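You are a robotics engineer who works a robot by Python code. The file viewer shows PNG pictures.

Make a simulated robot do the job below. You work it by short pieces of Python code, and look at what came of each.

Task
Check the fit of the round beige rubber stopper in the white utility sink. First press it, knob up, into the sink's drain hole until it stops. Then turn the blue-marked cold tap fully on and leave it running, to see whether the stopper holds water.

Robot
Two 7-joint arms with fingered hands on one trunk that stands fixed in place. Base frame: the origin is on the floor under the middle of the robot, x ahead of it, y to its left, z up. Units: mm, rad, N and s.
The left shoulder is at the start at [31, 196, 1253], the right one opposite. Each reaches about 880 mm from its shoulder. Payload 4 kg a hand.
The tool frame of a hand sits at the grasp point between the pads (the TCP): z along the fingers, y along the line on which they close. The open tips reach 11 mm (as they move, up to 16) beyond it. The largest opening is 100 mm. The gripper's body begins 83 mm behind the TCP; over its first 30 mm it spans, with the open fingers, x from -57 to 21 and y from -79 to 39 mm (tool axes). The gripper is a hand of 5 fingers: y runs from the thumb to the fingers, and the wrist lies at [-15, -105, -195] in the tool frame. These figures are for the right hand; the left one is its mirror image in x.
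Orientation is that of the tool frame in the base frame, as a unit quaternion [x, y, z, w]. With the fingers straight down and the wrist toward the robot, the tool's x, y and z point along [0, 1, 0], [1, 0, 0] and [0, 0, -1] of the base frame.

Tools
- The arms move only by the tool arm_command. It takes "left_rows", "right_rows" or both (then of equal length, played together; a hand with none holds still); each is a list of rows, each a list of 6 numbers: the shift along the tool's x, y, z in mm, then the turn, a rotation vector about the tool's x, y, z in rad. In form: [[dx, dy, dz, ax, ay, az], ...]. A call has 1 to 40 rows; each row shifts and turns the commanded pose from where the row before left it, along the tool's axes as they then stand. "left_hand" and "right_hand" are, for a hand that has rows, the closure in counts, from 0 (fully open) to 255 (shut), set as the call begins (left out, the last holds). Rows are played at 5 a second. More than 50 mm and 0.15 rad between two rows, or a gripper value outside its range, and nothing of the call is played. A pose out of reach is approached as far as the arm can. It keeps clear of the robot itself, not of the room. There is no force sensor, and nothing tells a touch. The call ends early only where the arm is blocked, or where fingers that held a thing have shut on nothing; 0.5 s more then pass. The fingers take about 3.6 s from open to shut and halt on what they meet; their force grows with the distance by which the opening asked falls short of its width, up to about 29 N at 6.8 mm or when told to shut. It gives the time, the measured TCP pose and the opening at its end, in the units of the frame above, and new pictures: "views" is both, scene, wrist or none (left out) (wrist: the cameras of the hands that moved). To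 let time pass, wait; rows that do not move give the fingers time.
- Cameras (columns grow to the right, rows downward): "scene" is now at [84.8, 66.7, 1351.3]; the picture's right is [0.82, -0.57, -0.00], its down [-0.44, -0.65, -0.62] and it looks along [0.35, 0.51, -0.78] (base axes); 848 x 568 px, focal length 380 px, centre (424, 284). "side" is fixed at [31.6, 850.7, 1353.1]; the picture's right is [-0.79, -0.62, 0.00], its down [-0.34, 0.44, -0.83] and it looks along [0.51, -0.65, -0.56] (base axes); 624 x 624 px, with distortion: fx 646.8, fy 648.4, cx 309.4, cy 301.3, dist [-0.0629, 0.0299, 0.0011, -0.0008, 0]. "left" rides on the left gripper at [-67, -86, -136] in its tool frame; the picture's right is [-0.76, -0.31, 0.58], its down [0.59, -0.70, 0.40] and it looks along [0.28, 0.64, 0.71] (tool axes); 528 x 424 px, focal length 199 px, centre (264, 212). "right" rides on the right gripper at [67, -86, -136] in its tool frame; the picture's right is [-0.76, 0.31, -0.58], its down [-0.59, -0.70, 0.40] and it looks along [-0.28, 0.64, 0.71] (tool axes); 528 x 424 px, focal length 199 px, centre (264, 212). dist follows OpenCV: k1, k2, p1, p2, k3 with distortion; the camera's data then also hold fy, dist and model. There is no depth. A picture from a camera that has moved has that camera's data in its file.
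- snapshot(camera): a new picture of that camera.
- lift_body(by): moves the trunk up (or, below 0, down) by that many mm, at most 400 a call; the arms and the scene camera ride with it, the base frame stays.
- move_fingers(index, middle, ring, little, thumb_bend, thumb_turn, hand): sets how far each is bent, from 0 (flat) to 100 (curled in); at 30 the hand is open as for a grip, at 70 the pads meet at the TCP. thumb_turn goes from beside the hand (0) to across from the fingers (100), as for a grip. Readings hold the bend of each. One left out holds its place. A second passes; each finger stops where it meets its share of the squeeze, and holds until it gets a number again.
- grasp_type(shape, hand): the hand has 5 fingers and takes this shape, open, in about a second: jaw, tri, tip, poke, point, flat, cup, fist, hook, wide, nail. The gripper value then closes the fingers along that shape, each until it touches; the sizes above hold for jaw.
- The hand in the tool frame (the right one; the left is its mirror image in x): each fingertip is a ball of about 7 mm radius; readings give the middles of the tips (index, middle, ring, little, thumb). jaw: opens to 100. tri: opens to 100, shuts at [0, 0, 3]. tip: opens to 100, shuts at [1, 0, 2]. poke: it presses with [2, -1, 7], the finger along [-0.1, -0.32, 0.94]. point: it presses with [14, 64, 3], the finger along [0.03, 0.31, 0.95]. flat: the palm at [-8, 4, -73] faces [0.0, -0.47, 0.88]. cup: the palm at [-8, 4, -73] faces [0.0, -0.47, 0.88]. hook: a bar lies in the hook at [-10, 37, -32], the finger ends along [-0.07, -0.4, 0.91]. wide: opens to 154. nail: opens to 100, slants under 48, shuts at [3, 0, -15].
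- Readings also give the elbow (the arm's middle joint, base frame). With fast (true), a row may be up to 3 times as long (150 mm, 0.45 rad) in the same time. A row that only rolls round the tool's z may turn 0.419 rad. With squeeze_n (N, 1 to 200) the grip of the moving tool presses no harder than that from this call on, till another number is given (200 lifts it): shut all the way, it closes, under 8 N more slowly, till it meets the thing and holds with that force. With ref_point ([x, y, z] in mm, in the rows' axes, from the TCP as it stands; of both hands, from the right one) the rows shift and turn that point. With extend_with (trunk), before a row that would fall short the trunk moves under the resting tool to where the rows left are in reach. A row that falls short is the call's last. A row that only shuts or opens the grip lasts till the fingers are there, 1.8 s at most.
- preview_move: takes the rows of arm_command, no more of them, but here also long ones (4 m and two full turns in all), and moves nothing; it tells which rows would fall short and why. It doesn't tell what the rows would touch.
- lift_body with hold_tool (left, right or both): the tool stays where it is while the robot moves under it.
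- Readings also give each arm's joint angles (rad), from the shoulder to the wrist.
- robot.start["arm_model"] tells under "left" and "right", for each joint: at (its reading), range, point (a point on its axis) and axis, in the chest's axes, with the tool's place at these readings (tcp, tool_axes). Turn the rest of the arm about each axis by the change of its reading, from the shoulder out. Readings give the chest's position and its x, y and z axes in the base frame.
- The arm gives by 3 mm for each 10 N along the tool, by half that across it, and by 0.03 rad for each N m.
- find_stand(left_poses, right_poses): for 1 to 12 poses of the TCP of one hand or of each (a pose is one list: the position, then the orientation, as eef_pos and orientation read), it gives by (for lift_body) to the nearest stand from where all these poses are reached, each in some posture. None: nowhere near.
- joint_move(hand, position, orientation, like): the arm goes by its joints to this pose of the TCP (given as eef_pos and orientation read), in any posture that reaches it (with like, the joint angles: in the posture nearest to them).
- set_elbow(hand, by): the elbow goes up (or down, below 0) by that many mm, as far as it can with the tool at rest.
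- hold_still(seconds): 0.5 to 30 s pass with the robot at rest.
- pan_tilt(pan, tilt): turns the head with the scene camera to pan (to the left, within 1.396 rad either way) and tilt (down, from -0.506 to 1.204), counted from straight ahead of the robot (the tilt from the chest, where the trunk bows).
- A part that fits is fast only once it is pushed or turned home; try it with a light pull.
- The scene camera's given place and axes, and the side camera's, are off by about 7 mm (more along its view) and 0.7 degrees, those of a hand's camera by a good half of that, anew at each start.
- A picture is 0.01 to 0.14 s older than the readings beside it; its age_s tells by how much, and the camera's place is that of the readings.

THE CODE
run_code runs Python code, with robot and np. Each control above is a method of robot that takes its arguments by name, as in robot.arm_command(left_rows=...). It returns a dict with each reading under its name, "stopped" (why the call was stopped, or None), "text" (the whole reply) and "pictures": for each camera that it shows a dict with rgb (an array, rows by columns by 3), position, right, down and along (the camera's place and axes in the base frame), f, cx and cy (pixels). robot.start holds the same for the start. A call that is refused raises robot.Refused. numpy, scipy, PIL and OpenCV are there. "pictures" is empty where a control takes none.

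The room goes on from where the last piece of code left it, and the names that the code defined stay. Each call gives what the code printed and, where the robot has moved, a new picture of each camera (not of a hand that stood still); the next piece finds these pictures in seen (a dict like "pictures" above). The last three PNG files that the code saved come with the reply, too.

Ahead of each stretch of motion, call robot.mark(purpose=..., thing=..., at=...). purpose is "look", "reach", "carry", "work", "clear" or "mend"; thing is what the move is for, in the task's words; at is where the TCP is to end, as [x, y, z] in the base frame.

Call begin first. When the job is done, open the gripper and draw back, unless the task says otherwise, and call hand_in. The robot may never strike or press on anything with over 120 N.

Request:
begin()

```text
The code runs in /workdir/runs/start0.
clock: 0.0
left_eef_pos: [356.4, 535.0, 1141.0]
left_orientation: [0.706, 0.708, 0.0, 0.0]
left_grip_width: 99.9
left_shape: jaw
left_bend: [30.0, 30.0, 30.0, 30.0, 30.0, 98.0]
left_fingertips: [[-6.0, 54.3, -0.4], [10.3, 56.7, 3.6], [27.8, 58.1, -0.5], [42.9, 53.8, -20.6], [0.3, -58.4, 3.2]]
left_joint angles: [-0.145, 1.094, 0.927, 1.934, 1.288, -1.719, -0.026]
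left_elbow: [23.6, 511.4, 1114.4]
right_eef_pos: [538.3, 62.3, 1118.2]
right_orientation: [0.706, 0.708, 0.0, 0.0]
right_grip_width: 99.8
right_shape: jaw
right_bend: [30.0, 30.0, 30.0, 30.0, 30.0, 98.0]
right_fingertips: [[6.6, 55.0, 0.7], [-10.6, 57.3, 4.1], [-28.0, 57.5, 0.5], [-43.3, 53.4, -20.5], [0.0, -58.5, 3.0]]
right_joint angles: [1.841, 0.281, -1.67, 1.735, -2.0, 1.433, -1.639]
right_elbow: [362.5, -260.8, 1328.2]
trunk travel left (down, up): [-450.0, 296.0]
chest position: [11.4, 0.1, 1252.9]
chest axes: [[0.9993, 0.0, -0.0365], [0.0, 1.0, -0.0002], [0.0365, 0.0002, 0.9993]]
head pan, tilt: [0.969, 0.901]
at 0 s; pictures: scene, right, left, side
```

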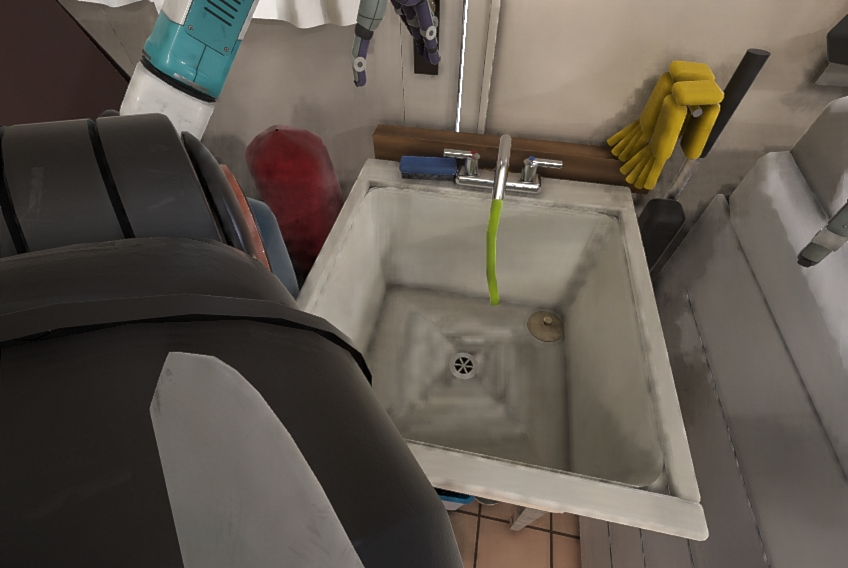

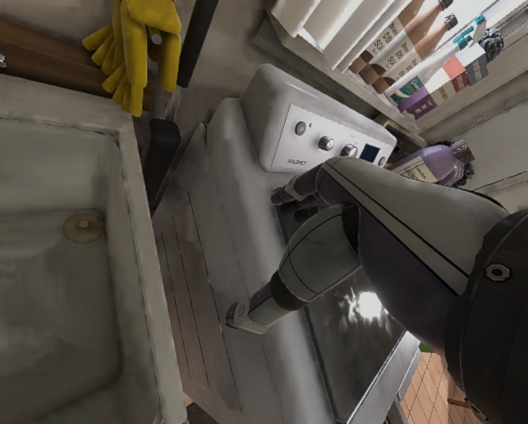

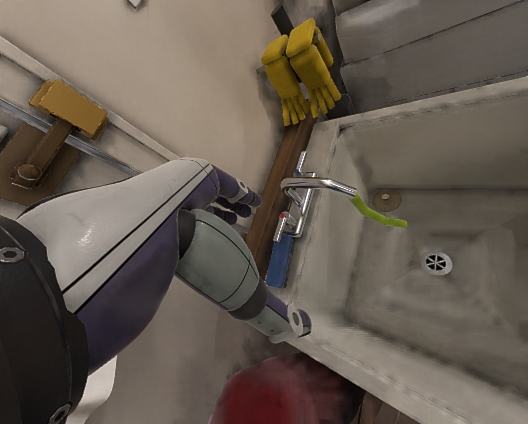

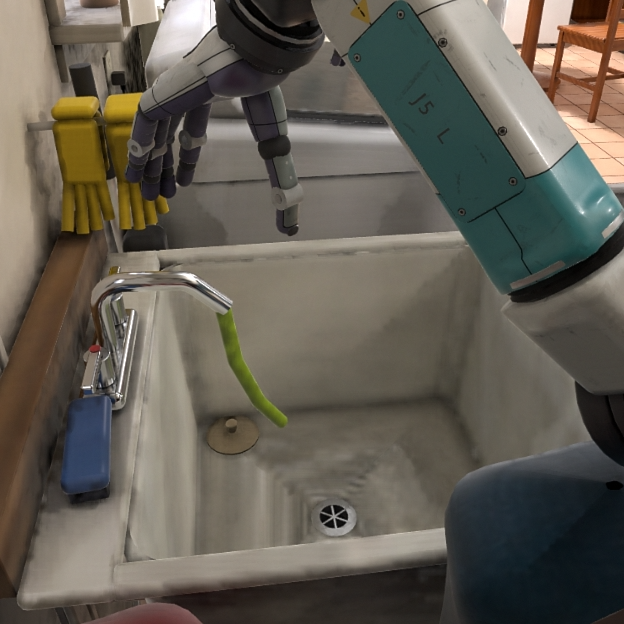

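```python
import numpy as np, cv2
from PIL import Image
from scipy.spatial.transform import Rotation as R
S=robot.start
print(S.keys())
for k,v in S['pictures'].items():
    print(k,{a:(b if a!='rgb' else b.shape) for a,b in v.items()})
print(S['arm_model'])
def crop(p,box,s,name):
    im=Image.fromarray(np.asarray(p['rgb']).astype(np.uint8)).crop(box)
    im=im.resize((im.width*s,im.height*s),Image.BICUBIC); im.save(name)
P0=S['pictures']
crop(P0['scene'],(380,110,620,400),4,'a.png')
crop(P0['side'],(40,240,400,560),3,'b.png')
crop(P0['left'],(250,130,480,300),5,'c.png')
```

```text
dict_keys(['stopped', 'text', 'clock', 'left_eef_pos', 'left_orientation', 'left_grip_width', 'left_shape', 'left_bend', 'left_fingertips', 'left_joint angles', 'left_elbow', 'right_eef_pos', 'right_orientation', 'right_grip_width', 'right_shape', 'right_bend', 'right_fingertips', 'right_joint angles', 'right_elbow', 'trunk travel left (down, up)', 'chest position', 'chest axes', 'head pan, tilt', 'pictures', 'arm_model'])
scene {'position': array([  84.8,   66.7, 1351.3]), 'right': array([ 8.242e-01, -5.663e-01, -2.000e-04]), 'down': array([-0.4439, -0.6458, -0.6211]), 'along': array([ 0.3516,  0.512 , -0.7837]), 'f': 380.0, 'cx': 424.0, 'cy': 284.0, 'age_s': 0.032, 'rgb': (568, 848, 3)}
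right {'position': array([ 453.3,  129. , 1252.7]), 'right': array([ 0.3072, -0.7566,  0.5772]), 'down': array([-0.703 , -0.5892, -0.3982]), 'along': array([ 0.6414, -0.2834, -0.713 ]), 'f': 199.4, 'cx': 264.0, 'cy': 212.0, 'age_s': 0.026, 'rgb': (424, 528, 3)}
left {'position': array([ 270.5,  469.5, 1276.3]), 'right': array([-0.3058, -0.7575, -0.5769]), 'down': array([-0.7044,  0.5877, -0.3982]), 'along': array([ 0.6406,  0.2846, -0.7132]), 'f': 199.4, 'cx': 264.0, 'cy': 212.0, 'age_s': 0.02, 'rgb': (424, 528, 3)}
side {'position': array([  31.6,  850.7, 1353.1]), 'right': array([-0.7858, -0.6185,  0.    ]), 'down': array([-0.3447,  0.438 , -0.8303]), 'along': array([ 0.5135, -0.6524, -0.5574]), 'f': 646.8, 'cx': 309.4, 'cy': 301.3, 'fy': 648.4, 'dist': array([-0.0629,  0.0299,  0.0011, -0.0008,  0.    ]), 'model': 'radial', 'age_s': 0.086, 'rgb': (624, 624, 3)}
{'left': {'at': [-0.14451, 1.09415, 0.92729, 1.93452, 1.2877, -1.71967, -0.02618], 'range': [[-1.15192, 2.96706], [-0.40143, 2.56563], [-2.56563, 2.56563], [0.03491, 2.51327], [-2.86234, 2.86234], [-2.00713, 2.00713], [-3.00197, 3.00197]], 'point': [[19.5, 125.0, 0.3], [19.5, 196.0, 0.3], [12.7, 287.5, -46.4], [18.1, 512.1, -136.7], [92.0, 544.0, -68.1], [237.2, 549.8, 91.0], [271.9, 549.8, 48.3]], 'axis': [[0.0, -1.0, -0.0002], [0.9896, 0.0, -0.1436], [0.0659, -0.8886, 0.4539], [0.7151, -0.2752, -0.6425], [-0.6738, -0.0268, -0.7385], [0.0212, -0.9996, 0.0169], [-0.6306, -0.0002, 0.7761]], 'slides': [False, False, False, False, False, False, False], 'tcp': [349.4, 534.8, -100.0], 'tool_axes': [[-0.0008, 1.0, -0.0004], [0.9993, 0.0009, 0.0365], [0.0365, -0.0004, -0.9993]]}, 'right': {'at': [1.8408, 0.28135, -1.67115, 1.73538, -1.99997, 1.43274, -1.63852], 'range': [[-1.15192, 2.96706], [-0.40143, 2.56563], [-2.56563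, 2.56563], [0.03491, 2.51327], [-2.86234, 2.86234], [-2.00713, 2.00713], [-3.00197, 3.00197]], 'point': [[19.5, -125.4, 0.3], [19.5, -196.4, 0.2], [114.8, -225.0, 26.7], [346.2, -262.7, 87.6], [389.3, -166.0, 88.7], [418.9, 46.9, 74.8], [453.6, 47.0, 32.1]], 'axis': [[0.0, -1.0, -0.0002], [0.2671, 0.0002, -0.9637], [0.9258, -0.2777, 0.2566], [-0.239, 0.096, 0.9663], [0.1373, 0.9884, -0.0643], [-0.7746, 0.0667, -0.6289], [0.6303, 0.0011, -0.7763]], 'slides': [False, False, False, False, False, False, False], 'tcp': [531.1, 62.1, -116.2], 'tool_axes': [[-0.0014, 1.0, 0.0003], [0.9993, 0.0014, 0.0362], [0.0362, 0.0004, -0.9993]]}}
at 0 s; pictures: a.png, b.png, c.png
```

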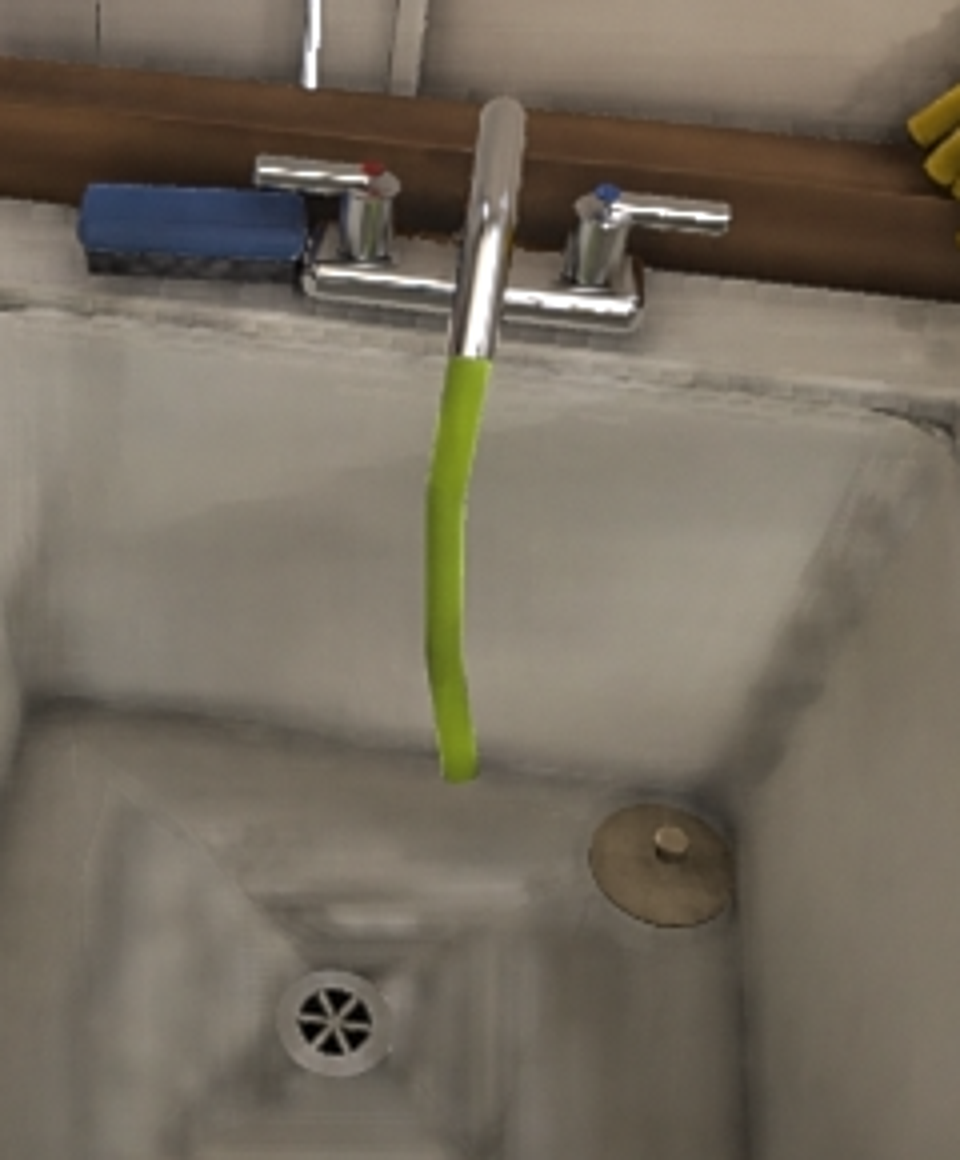

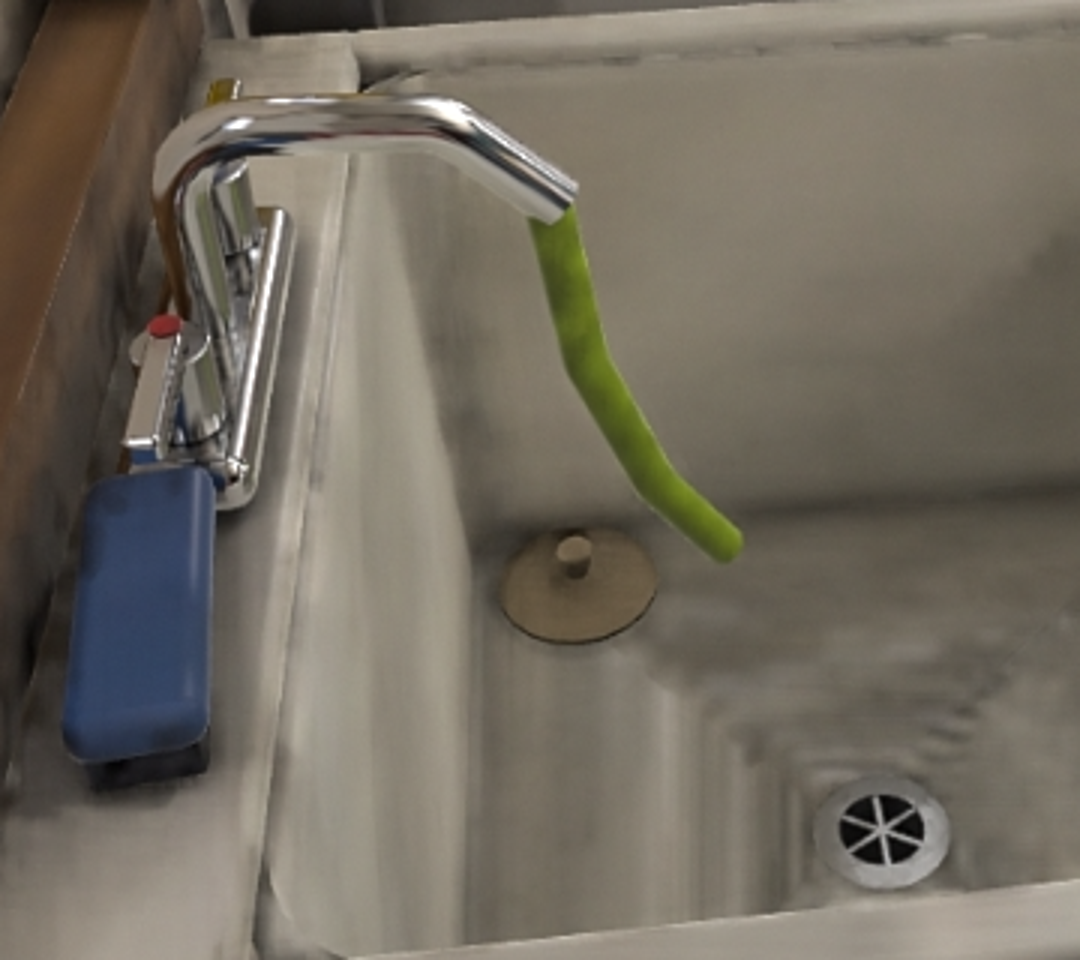

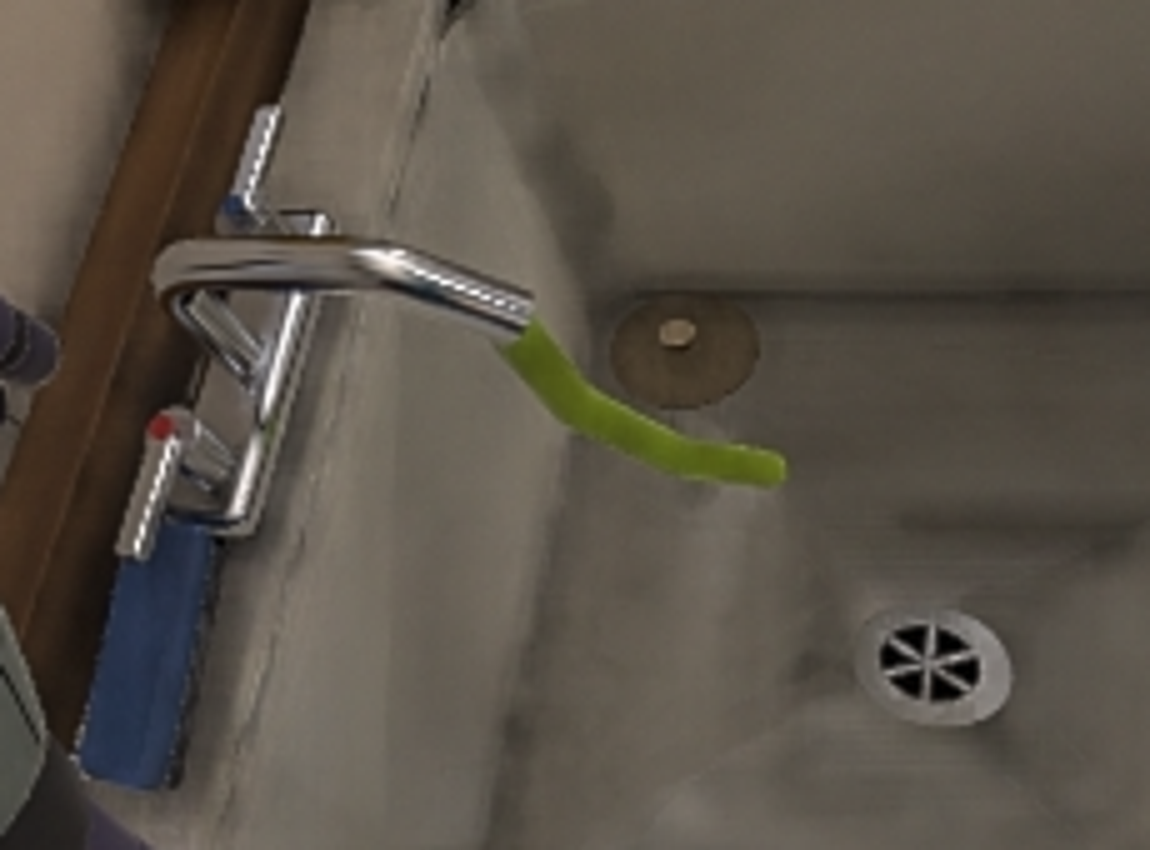

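```python
def ray(p,u,v):
    fx=p['f']; fy=p.get('fy',fx)
    if 'dist' in p:
        K=np.array([[fx,0,p['cx']],[0,fy,p['cy']],[0,0,1.]])
        x,y=cv2.undistortPoints(np.array([[[u,v]]],float),K,np.array(p['dist']))[0,0]
    else: x=(u-p['cx'])/fx; y=(v-p['cy'])/fy
    d=x*np.array(p['right'])+y*np.array(p['down'])+np.array(p['along'])
    return np.array(p['position'],float),d/np.linalg.norm(d)
def proj(p,X):
    X=np.atleast_2d(X).astype(float)-p['position']
    M=np.array([p['right'],p['down'],p['along']])
    c=X@M.T; x=c[:,0]/c[:,2]; y=c[:,1]/c[:,2]
    if 'dist' in p:
        k1,k2,p1,p2,k3=p['dist']; r2=x*x+y*y; k=1+k1*r2+k2*r2**2+k3*r2**3
        x,y=x*k+2*p1*x*y+p2*(r2+2*x*x), y*k+p1*(r2+2*y*y)+2*p2*x*y
    return np.c_[p['f']*x+p['cx'],p.get('fy',p['f'])*y+p['cy']]
def tri(obs,verbose=True,name=''):
    A=np.zeros((3,3));b=np.zeros(3)
    for p,u,v in obs:
        o,d=ray(p,u,v); M=np.eye(3)-np.outer(d,d); A+=M; b+=M@o
    X=np.linalg.solve(A,b)
    res=[np.round(proj(p,X)[0]-[u,v],1) for p,u,v in obs]
    if verbose: print(name,X.round(1),res)
    return X
def onz(p,u,v,z):
    o,d=ray(p,u,v); return o+d*(z-o[2])/d[2]
sc,sd,lf,rt=P0['scene'],P0['side'],P0['left'],P0['right']
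A=lambda x,y:(sc,380+x/4-.5,110+y/4-.5)
B=lambda x,y:(sd,40+x/3-.5,240+y/3-.5)
C=lambda x,y:(lf,250+x/5-.5,130+y/5-.5)
knob=tri([A(671,838),B(574,548),C(677,332)],name='knob top')
disc=tri([A(663,865),B(579,586),C(685,350)],name='disc')
drain=tri([A(335,1021),B(881,829),C(930,663)],name='drain')
red=tri([A(373,168),B(165,325),C(161,427)],name='red')
blue=tri([A(606,191),C(233,207)],name='blue')
hose=tri([A(461,775),B(732,548),C(778,468)],name='hose end')
sp=tri([A(471,358),B(560,207),C(522,327)],name='spout end')
tri([A(728,210),C(268,106)],name='cold lever end')
tri([A(257,163),B(142,441),C(133,555)],name='hot lever end')
crop(rt,(0,40,200,424),3,'a.png')
crop(sc,(290,130,730,560),3,'b.png')
crop(lf,(260,60,528,424),4,'c.png')
```

```text
knob top [618.4 315.9 579.2] [array([ 0.1, -1.2]), array([0.8, 2.4]), array([ 0.6, -0.9])]
disc [619.5 314.3 548.3] [array([-0.2, -0.9]), array([0.6, 2. ]), array([ 0.5, -1. ])]
drain [383.5 344.9 553.3] [array([-0.6, -0.9]), array([0.6, 2. ]), array([ 0.6, -1.4])]
red [545.  568.3 927.6] [array([-0.5, -1.7]), array([0.2, 3.1]), array([ 1. , -1.3])]
blue [630.4 489.9 921.9] [array([ 0.2, -0.1]), array([0.1, 0.2])]
hose end [462.3 360.5 712.5] [array([-0.5, -0.1]), array([0.5, 0.8]), array([-0.2, -0.8])]
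spout end [484.1 427.7 928.3] [array([-1.1, -0.5]), array([1.7, 2.8]), array([-0.6, -2.4])]
cold lever end [672.1 447.2 919.9] [array([ 0.6, -0.5]), array([0.3, 0.5])]
hot lever end [502.4 608.3 923.9] [array([-0.9, -1.2]), array([1.4, 3.5]), array([ 0.3, -1.9])]
at 0 s; pictures: a.png, b.png, c.png
```

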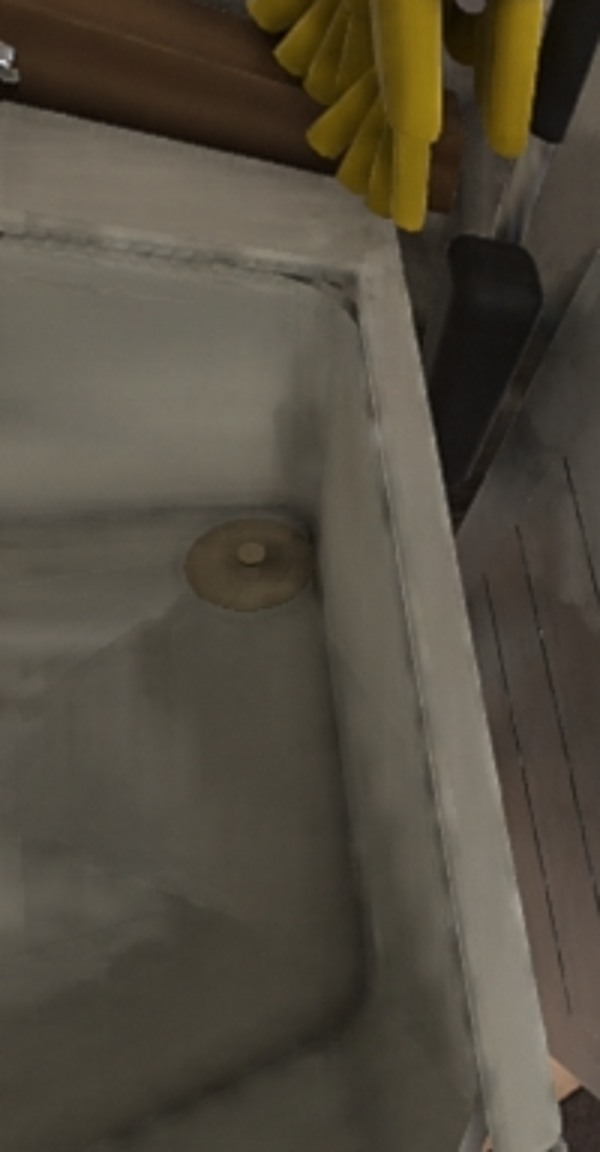

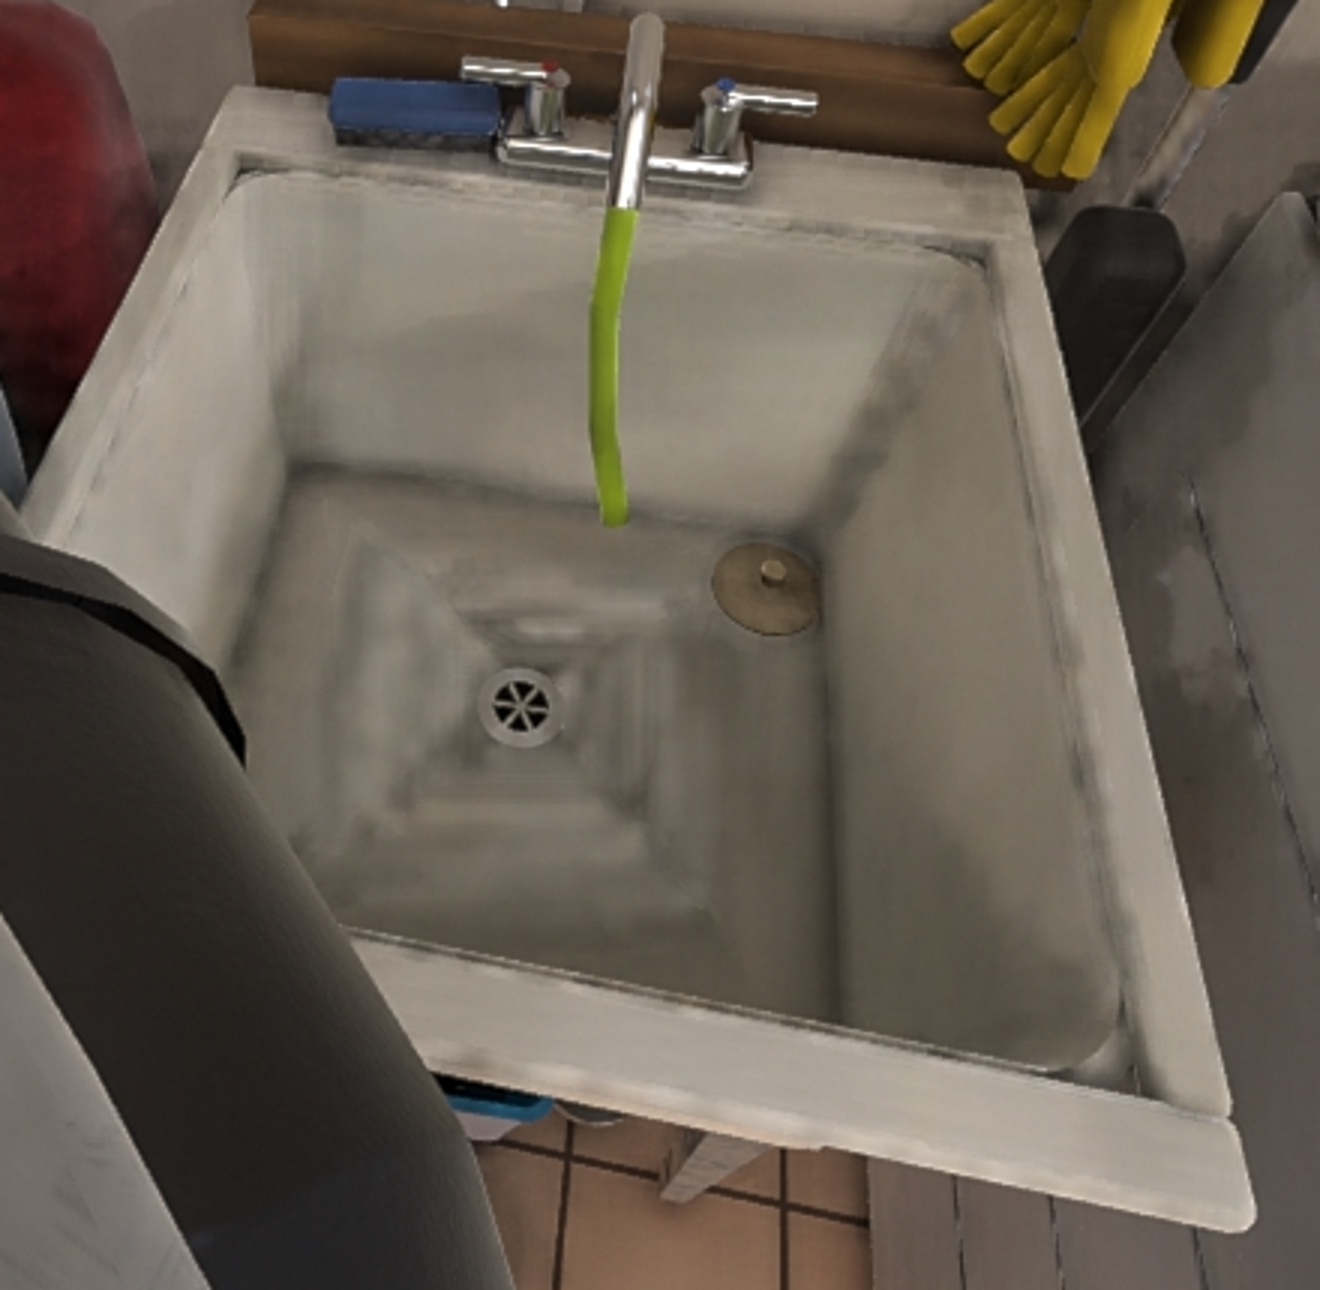

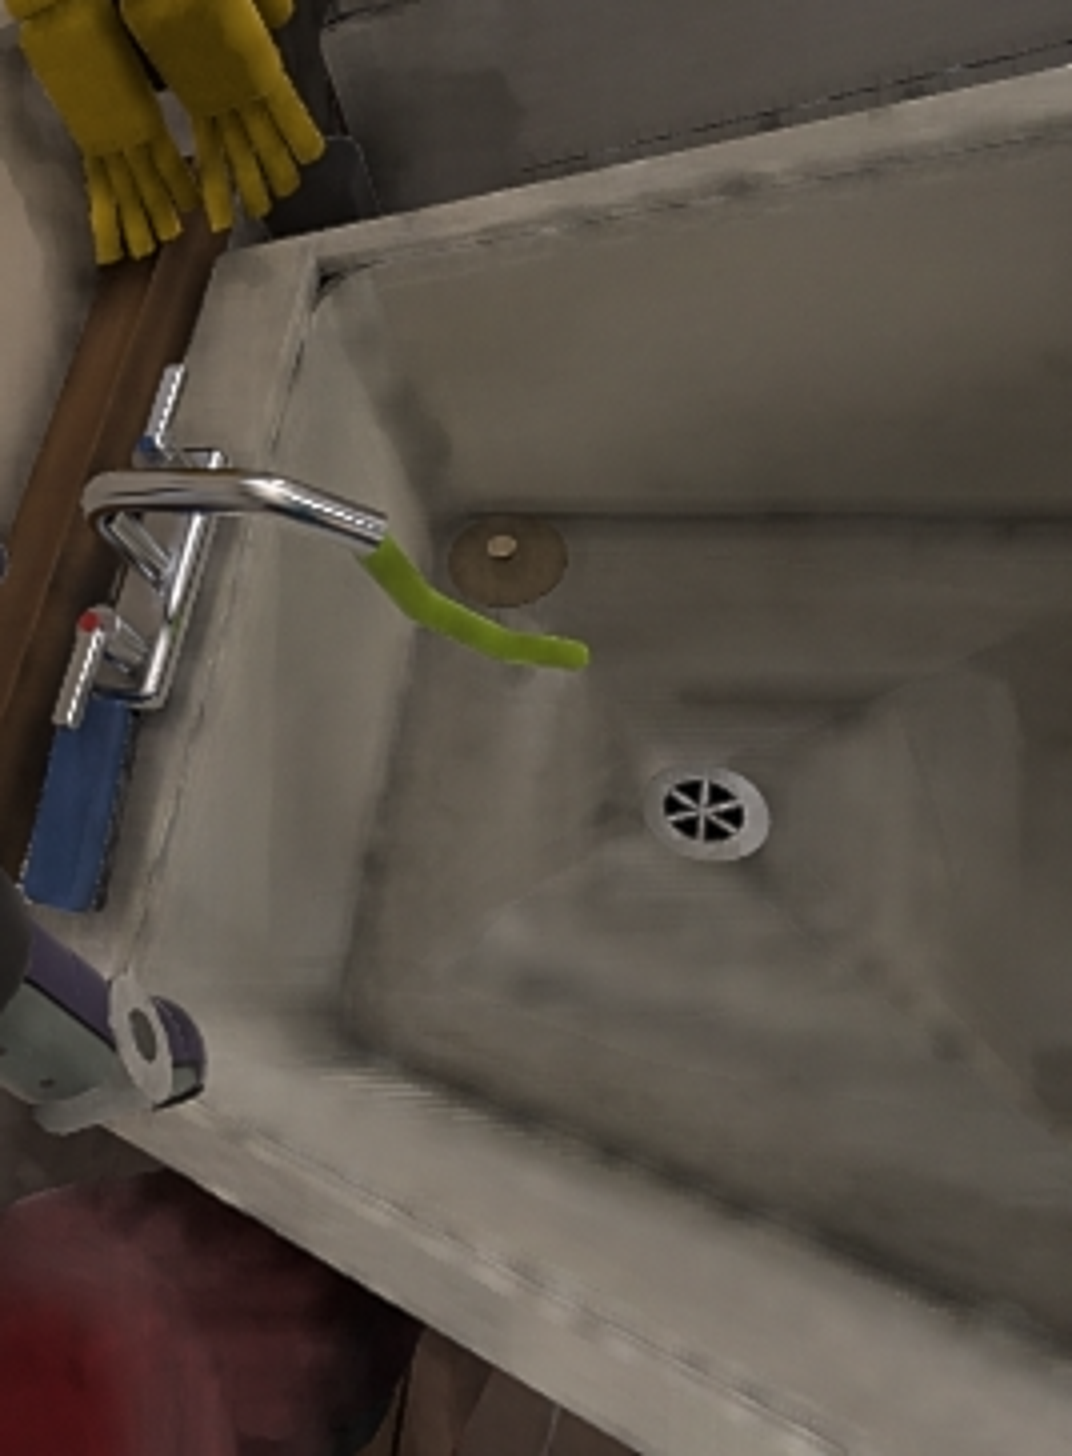

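```python
D=lambda x,y:(rt,0+x/3-.5,40+y/3-.5)
A2=lambda x,y:(sc,290+x/3-.5,130+y/3-.5)
C2=lambda x,y:(lf,260+x/4-.5,60+y/4-.5)
tri([A(671,838),B(574,548),C(677,332),D(251,552)],name='knob top')
tri([A(663,865),B(579,586),C(685,350),D(251,565)],name='disc')
cBR=tri([A2(994,243),C2(319,261),D(360,268),B(358,62)],name='inner back right corner')
tri([A2(1020,174),C2(218,256),B(205,43)],name='outer back right corner')
tri([A2(236,153),(sd,124,562)],name='inner back left corner')
tri([A2(233,87),(sd,19,603)],name='outer back left corner')
tri([A2(822,535),C2(432,522),D(318,512),B(472,540)],name='bottom back right corner')
tri([A2(290,468),C2(340,1025)],name='bottom back left corner')
tri([D(365,1015),(sd,443,399)],name='bottom front right corner')
for n,(p,u,v) in dict(inFR=A2(1140,1097),inF=A2(345,928),outFR=A2(1252,1226),outF=A2(440,1070),inBL=A2(236,153),inBR=A2(994,243),inL=A2(70,545),outL=A2(22,510)).items():
    print(n,onz(p,u,v,870).round(0))
crop(sd,(195,400,275,470),12,'a.png')
crop(sc,(520,300,575,350),16,'b.png')
crop(sd,(300,485,370,545),12,'c.png')
```

```text
knob top [619.  318.5 582. ] [array([-0.2, -2.7]), array([-0.6,  1.9]), array([-0.3, -0.9]), array([0.7, 3.1])]
disc [618.2 317.5 553.3] [array([-1. , -2.7]), array([-0.4,  1.3]), array([-0.3, -0.8]), array([1.5, 2.8])]
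inner back right corner [734.  327.8 859.6] [array([ 0.1, -3.5]), array([-1.1, -0.6]), array([0.8, 5.2]), array([-0.2,  0.6])]
outer back right corner [812.6 363.3 855.1] [array([ 0.5, -2. ]), array([ 0.9, -0.8]), array([0. , 2.8])]
inner back left corner [366.6 687.  856.3] [array([-0.3,  0.4]), array([-0.9, -0.9])]
outer back left corner [407.3 765.4 851.5] [array([-0.3,  0.4]), array([-0.9, -1. ])]
bottom back right corner [698.  328.  544.1] [array([-1.1, -0.4]), array([ 1.7, -2.5]), array([-0.9, -0.5]), array([-1.3,  3.3])]
bottom back left corner [365.1 653.4 534.8] [array([ 0.9, -0.1]), array([0.1, 0.9])]
bottom front right corner [377.   19.8 559.9] [array([ 0.1, -0.8]), array([ 0.9, -0. ])]
inFR [357. -24. 870.]
inF [144. 196. 870.]
outFR [353. -70. 870.]
outF [146. 132. 870.]
inBL [360. 671. 870.]
inBR [712. 316. 870.]
inL [131. 434. 870.]
outL [119. 468. 870.]
at 0 s; pictures: a.png, b.png, c.png
```

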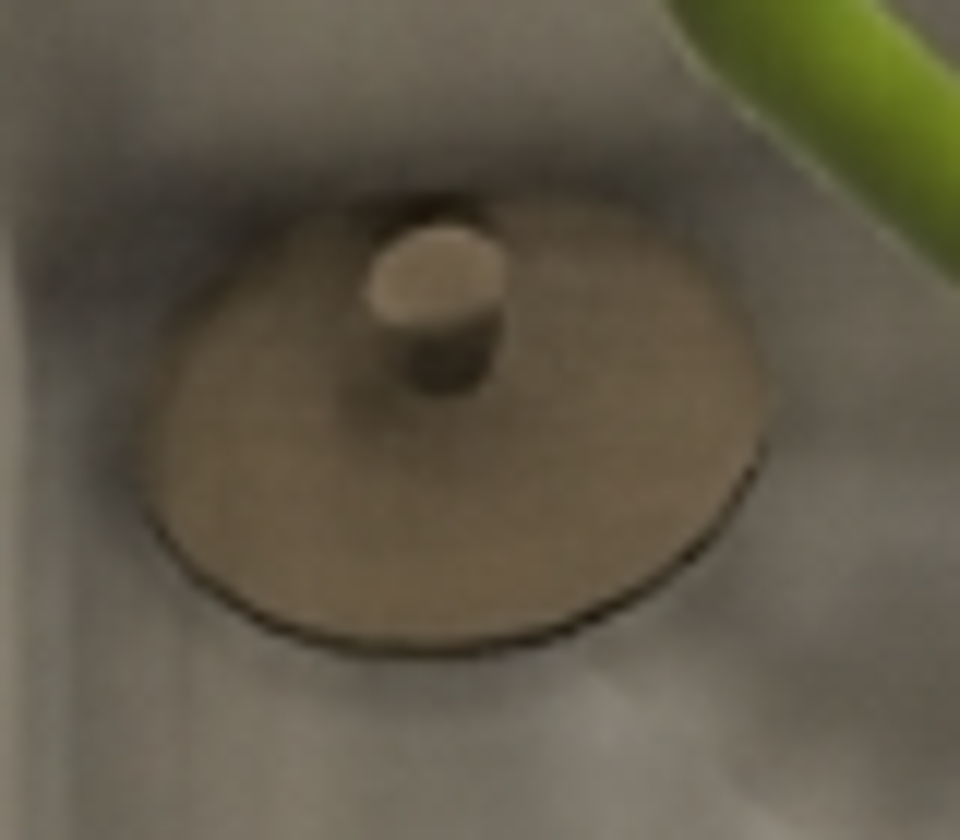

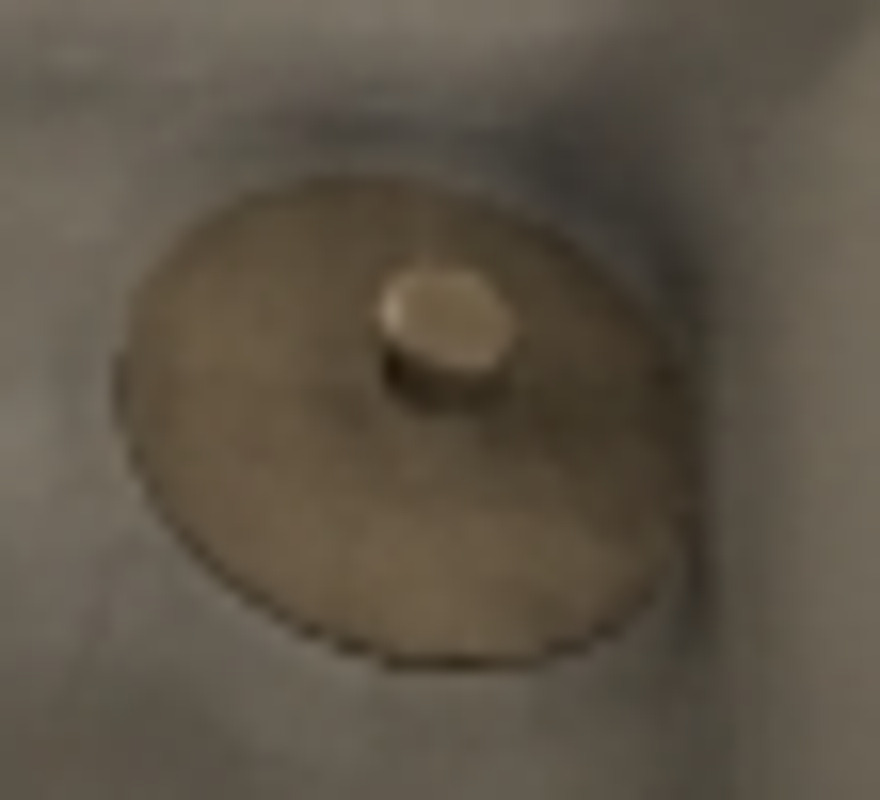

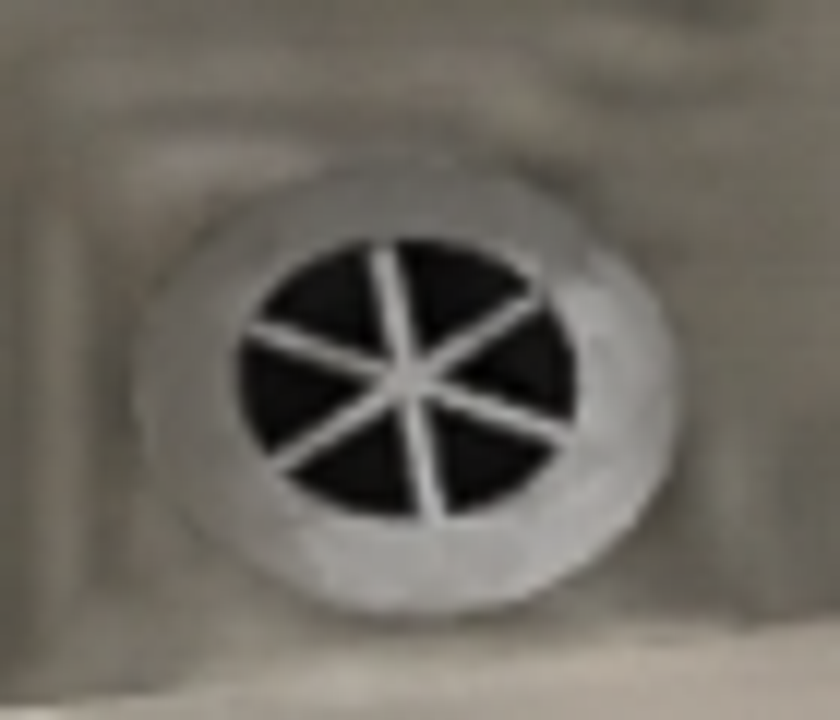

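```python
crop(sc,(150,90,400,340),4,'a.png')
crop(sd,(324,300,624,624),3,'b.png')
crop(lf,(150,280,528,424),3,'c.png')
for uv in [(447,560),(452,490),(480,467),(560,448),(600,445)]:
    print(uv,[onz(sd,*uv,z).round(0) for z in (900,950,1000,1050)])
for uv in [(250,197),(265,203),(280,235),(297,290)]:
    print(uv,[onz(sc,*uv,z).round(0) for z in (850,900,950,1000,1050)])
```

```text
(447, 560) [array([136., 541., 900.]), array([124., 576., 950.]), array([ 113.,  610., 1000.]), array([ 101.,  644., 1050.])]
(452, 490) [array([166., 476., 900.]), array([151., 518., 950.]), array([ 136.,  559., 1000.]), array([ 122.,  600., 1050.])]
(480, 467) [array([158., 437., 900.]), array([144., 483., 950.]), array([ 130.,  528., 1000.]), array([ 116.,  574., 1050.])]
(560, 448) [array([108., 369., 900.]), array([100., 422., 950.]), array([  91.,  475., 1000.]), array([  83.,  528., 1050.])]
(600, 445) [array([ 79., 341., 900.]), array([ 74., 398., 950.]), array([  68.,  454., 1000.]), array([  63.,  510., 1050.])]
(250, 197) [array([144., 785., 850.]), array([138., 713., 900.]), array([132., 642., 950.]), array([ 126.,  570., 1000.]), array([ 120.,  498., 1050.])]
(265, 203) [array([163., 749., 850.]), array([155., 681., 900.]), array([147., 613., 950.]), array([ 139.,  545., 1000.]), array([ 132.,  477., 1050.])]
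(280, 235) [array([154., 644., 850.]), array([147., 586., 900.]), array([140., 529., 950.]), array([ 133.,  471., 1000.]), array([ 126.,  414., 1050.])]
(297, 290) [array([128., 503., 850.]), array([124., 460., 900.]), array([120., 416., 950.]), array([ 115.,  373., 1000.]), array([ 111.,  329., 1050.])]
at 0 s; pictures: a.png, b.png, c.png
```

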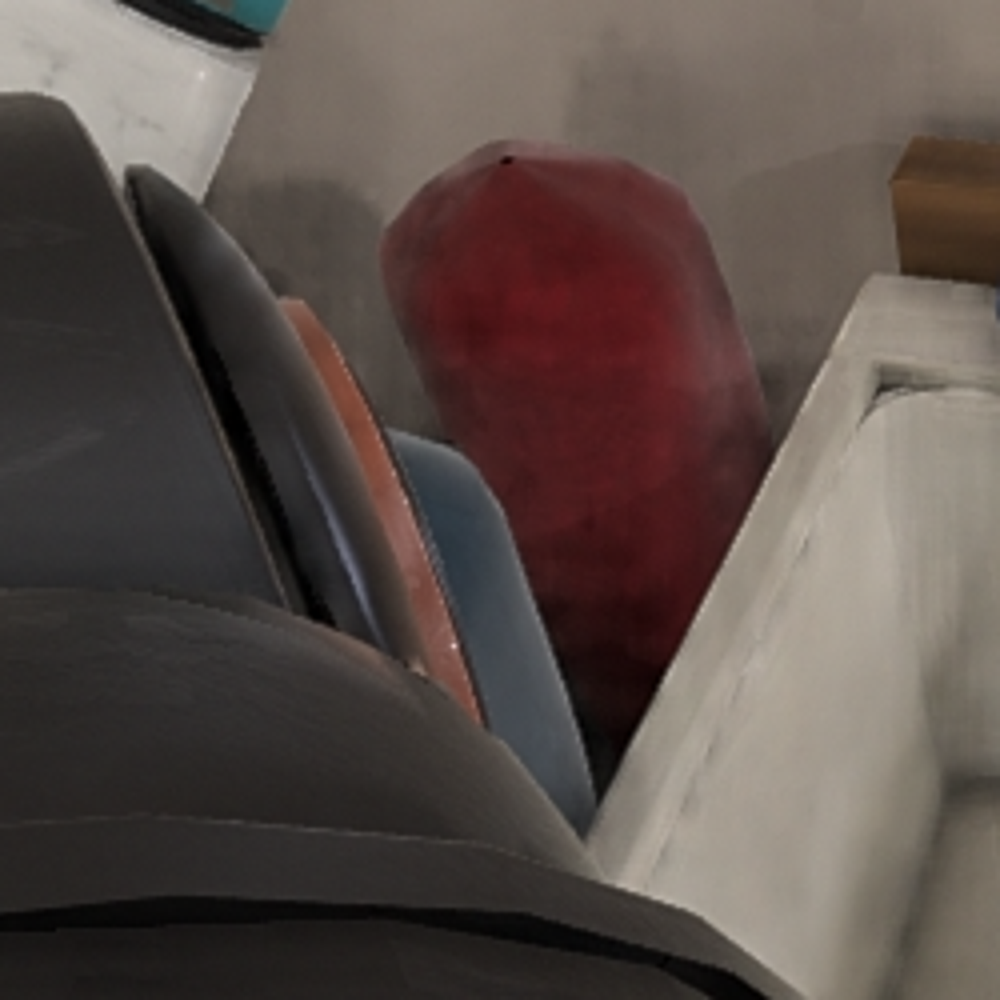

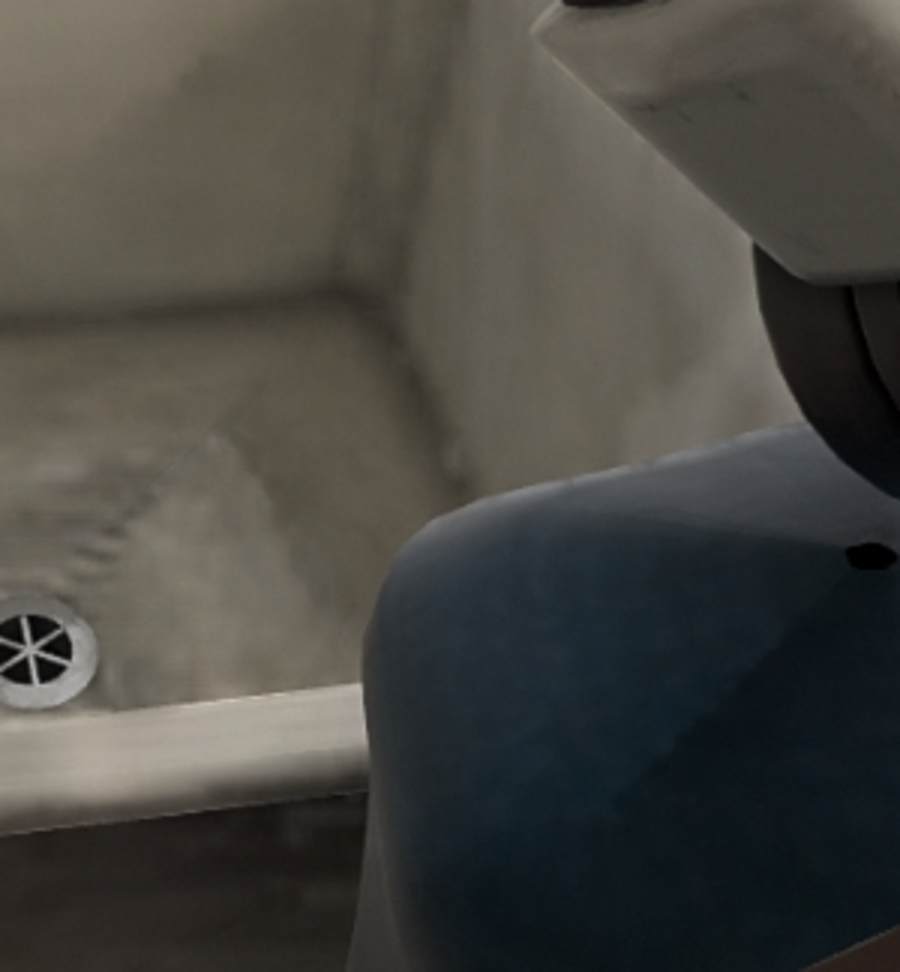

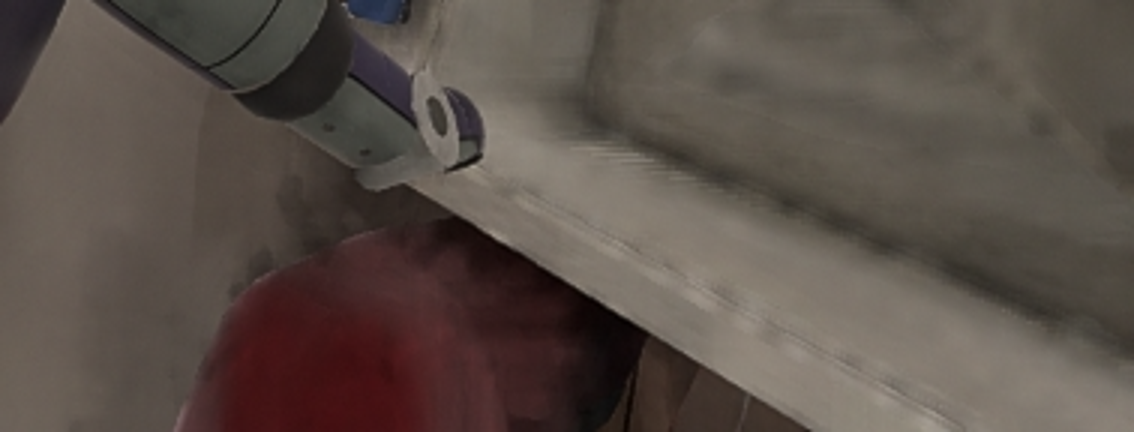

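```python
from scipy.optimize import least_squares
def adj(p,d):
    # d: 3 shift (cam axes, mm), 3 rot (cam axes)
    M=np.array([p['right'],p['down'],p['along']]).T
    M2=M@R.from_rotvec(d[3:]).as_matrix()
    q=dict(p); q['position']=np.array(p['position'])+M@d[:3]; q['right'],q['down'],q['along']=M2.T
    return q
for k in P0: P0[k]['name']=k
OBS={
'knob':[(sc,520+447/16-.5,300+318/16-.5),(sd,195+437/12-.5,400+276/12-.5),C(677,332),D(251,552)],
'disc':[(sc,520+415/16-.5,300+418/16-.5),(sd,195+455/12-.5,400+418/12-.5),C(685,350),D(251,565)],
'drain':[A(335,1021),(sd,300+408/12-.5,485+381/12-.5),C(930,663)],
'red':[A(373,168),B(165,325),C(161,427)],
'blue':[A(606,191),C(233,207)],
'hose':[A(461,775),B(732,548),C(778,468)],
'cBR':[A2(994,243),C2(319,261),D(360,268),B(358,62)],
'oBR':[A2(1020,174),C2(218,256),B(205,43)],
'cBL':[A2(236,153),(sd,124,562)],
'oBL':[A2(233,87),(sd,19,603)],
'hotend':[A(257,163),B(142,441),C(133,555)],
'coldend':[A(728,210),C(268,106)],
}
SIG={'cBR':1.5,'oBR':1.5,'cBL':2,'oBL':2,'hose':1.2,'hotend':1,'coldend':1}
names=['scene','side','left','right']
def bundle(OBS,verbose=True):
    keys=list(OBS)
    X0=np.array([tri(OBS[k],False) for k in keys])
    def f(x):
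        d={n:x[6*i:6*i+6] for i,n in enumerate(names)}
        X=x[24:].reshape(-1,3); r=[]
        for n in names:
            s=1 if n in('scene','side') else .55
            r+=list(d[n]/(s*np.array([4,4,6,.007,.007,.007])))
        for k,Xk in zip(keys,X):
            for p,u,v in OBS[k]:
                r+=list((proj(adj(p,d[p['name']]),Xk)[0]-[u,v])/SIG.get(k,.4))
        return np.array(r)
    s=least_squares(f,np.r_[np.zeros(24),X0.ravel()],x_scale='jac')
    cov=np.linalg.inv(s.jac.T@s.jac); sdv=np.sqrt(np.diag(cov))
    d={n:s.x[6*i:6*i+6] for i,n in enumerate(names)}
    X=dict(zip(keys,s.x[24:].reshape(-1,3)))
    if verbose:
        for n in names: print(n,d[n][:3].round(1),np.degrees(d[n][3:]).round(2))
        for i,k in enumerate(keys): print(k,X[k].round(1),'sd',sdv[24+3*i:27+3*i].round(1),[tuple((proj(adj(p,d[p['name']]),X[k])[0]-[u,v]).round(1).tolist()) for p,u,v in OBS[k]])
    return d,X
DC,XX=bundle(OBS)
e=XX['cBR']-XX['cBL']; print(np.degrees(np.arctan2(e[1],e[0])))
e=XX['oBR']-XX['oBL']; print(np.degrees(np.arctan2(e[1],e[0])))
e=XX['coldend']-XX['hotend']; print(np.degrees(np.arctan2(e[1],e[0])))
def ori(yaw,pitch=0,roll=0):
    # yaw: heading of tool y (deg); pitch>0: fingers lean forward (along y); roll about tool y
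    M=R.from_euler('z',yaw,degrees=True).as_matrix()@np.array([[0,1,0],[1,0,0],[0,0,-1.]])
    return M@R.from_euler('x',-pitch,degrees=True).as_matrix()@R.from_euler('y',roll,degrees=True).as_matrix()
def pose(p,M): return [float(a) for a in p]+[float(a) for a in R.from_matrix(M).as_quat()]
for yaw in (0,10,20,30):
    r=robot.find_stand(left_poses=[pose([619,316,572],ori(yaw)),pose([383,345,555],ori(yaw))])
    print(yaw,r)
```

```text
scene [-1.3 -1.4 -3. ] [ 0.43 -0.17 -0.33]
side [-1.1 -0.3  1.8] [-0.16 -0.09  0.1 ]
left [-1.6 -0.9  1.3] [ 0.09 -0.1  -0.09]
right [-0.5  2.4  0.6] [-0.17  0.01 -0.17]
knob [619.3 320.8 583.8] sd [3.9 2.5 7. ] [(0.5, -0.2), (-0.1, 0.2), (0.1, -0.1), (-0.3, 0.3)]
disc [618.3 320.3 556.7] sd [3.9 2.6 7.3] [(-0.4, -0.0), (0.2, -0.0), (-0.1, -0.0), (0.3, -0.2)]
drain [384.8 349.6 557.5] sd [2.6 2.5 6.7] [(-0.1, -0.0), (-0.1, 0.0), (0.1, -0.1)]
red [542.3 571.4 933.6] sd [3.  2.6 3.8] [(0.0, -0.0), (-0.0, -0.0), (0.0, 0.0)]
blue [621.2 490.4 935.5] sd [3.9 2.5 4.2] [(0.0, -0.0), (0.0, 0.0)]
hose [462.6 365.6 716.4] sd [3.2 2.7 5.8] [(-0.3, 0.9), (-0.1, -0.7), (-0.8, 0.6)]
cBR [733.7 330.9 861. ] sd [5.  2.7 5.2] [(0.5, 0.2), (-0.9, 0.5), (-0.7, 1.3), (-0.4, -0.7)]
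oBR [807.8 368.5 861.9] sd [6.6 3.2 5.9] [(-0.1, -0.0), (0.5, -0.0), (-0.2, -0.1)]
cBL [362.  691.2 863.8] sd [3.7 3.6 5.6] [(-0.9, 1.0), (-0.4, -0.4)]
oBL [401.2 768.4 860.3] sd [4.2 3.9 6. ] [(-1.0, 1.2), (-0.4, -0.4)]
hotend [500.8 611.5 929.9] sd [3.1 2.9 3.9] [(0.0, 0.1), (0.4, 0.3), (-1.0, -0.6)]
coldend [663.  449.1 932.5] sd [5.8 3.1 5.3] [(0.2, -0.2), (0.2, 0.3)]
-44.109163814420754
-44.52419718400235
-45.042960495845854
0 {'stopped': None, 'text': 'by: -300.0', 'by': -300.0, 'pictures': {}}
10 {'stopped': None, 'text': 'by: -300.0', 'by': -300.0, 'pictures': {}}
20 {'stopped': None, 'text': 'by: -200.0', 'by': -200.0, 'pictures': {}}
30 {'stopped': None, 'text': 'by: -300.0', 'by': -300.0, 'pictures': {}}
at 0 s; pictures: scene, side
```

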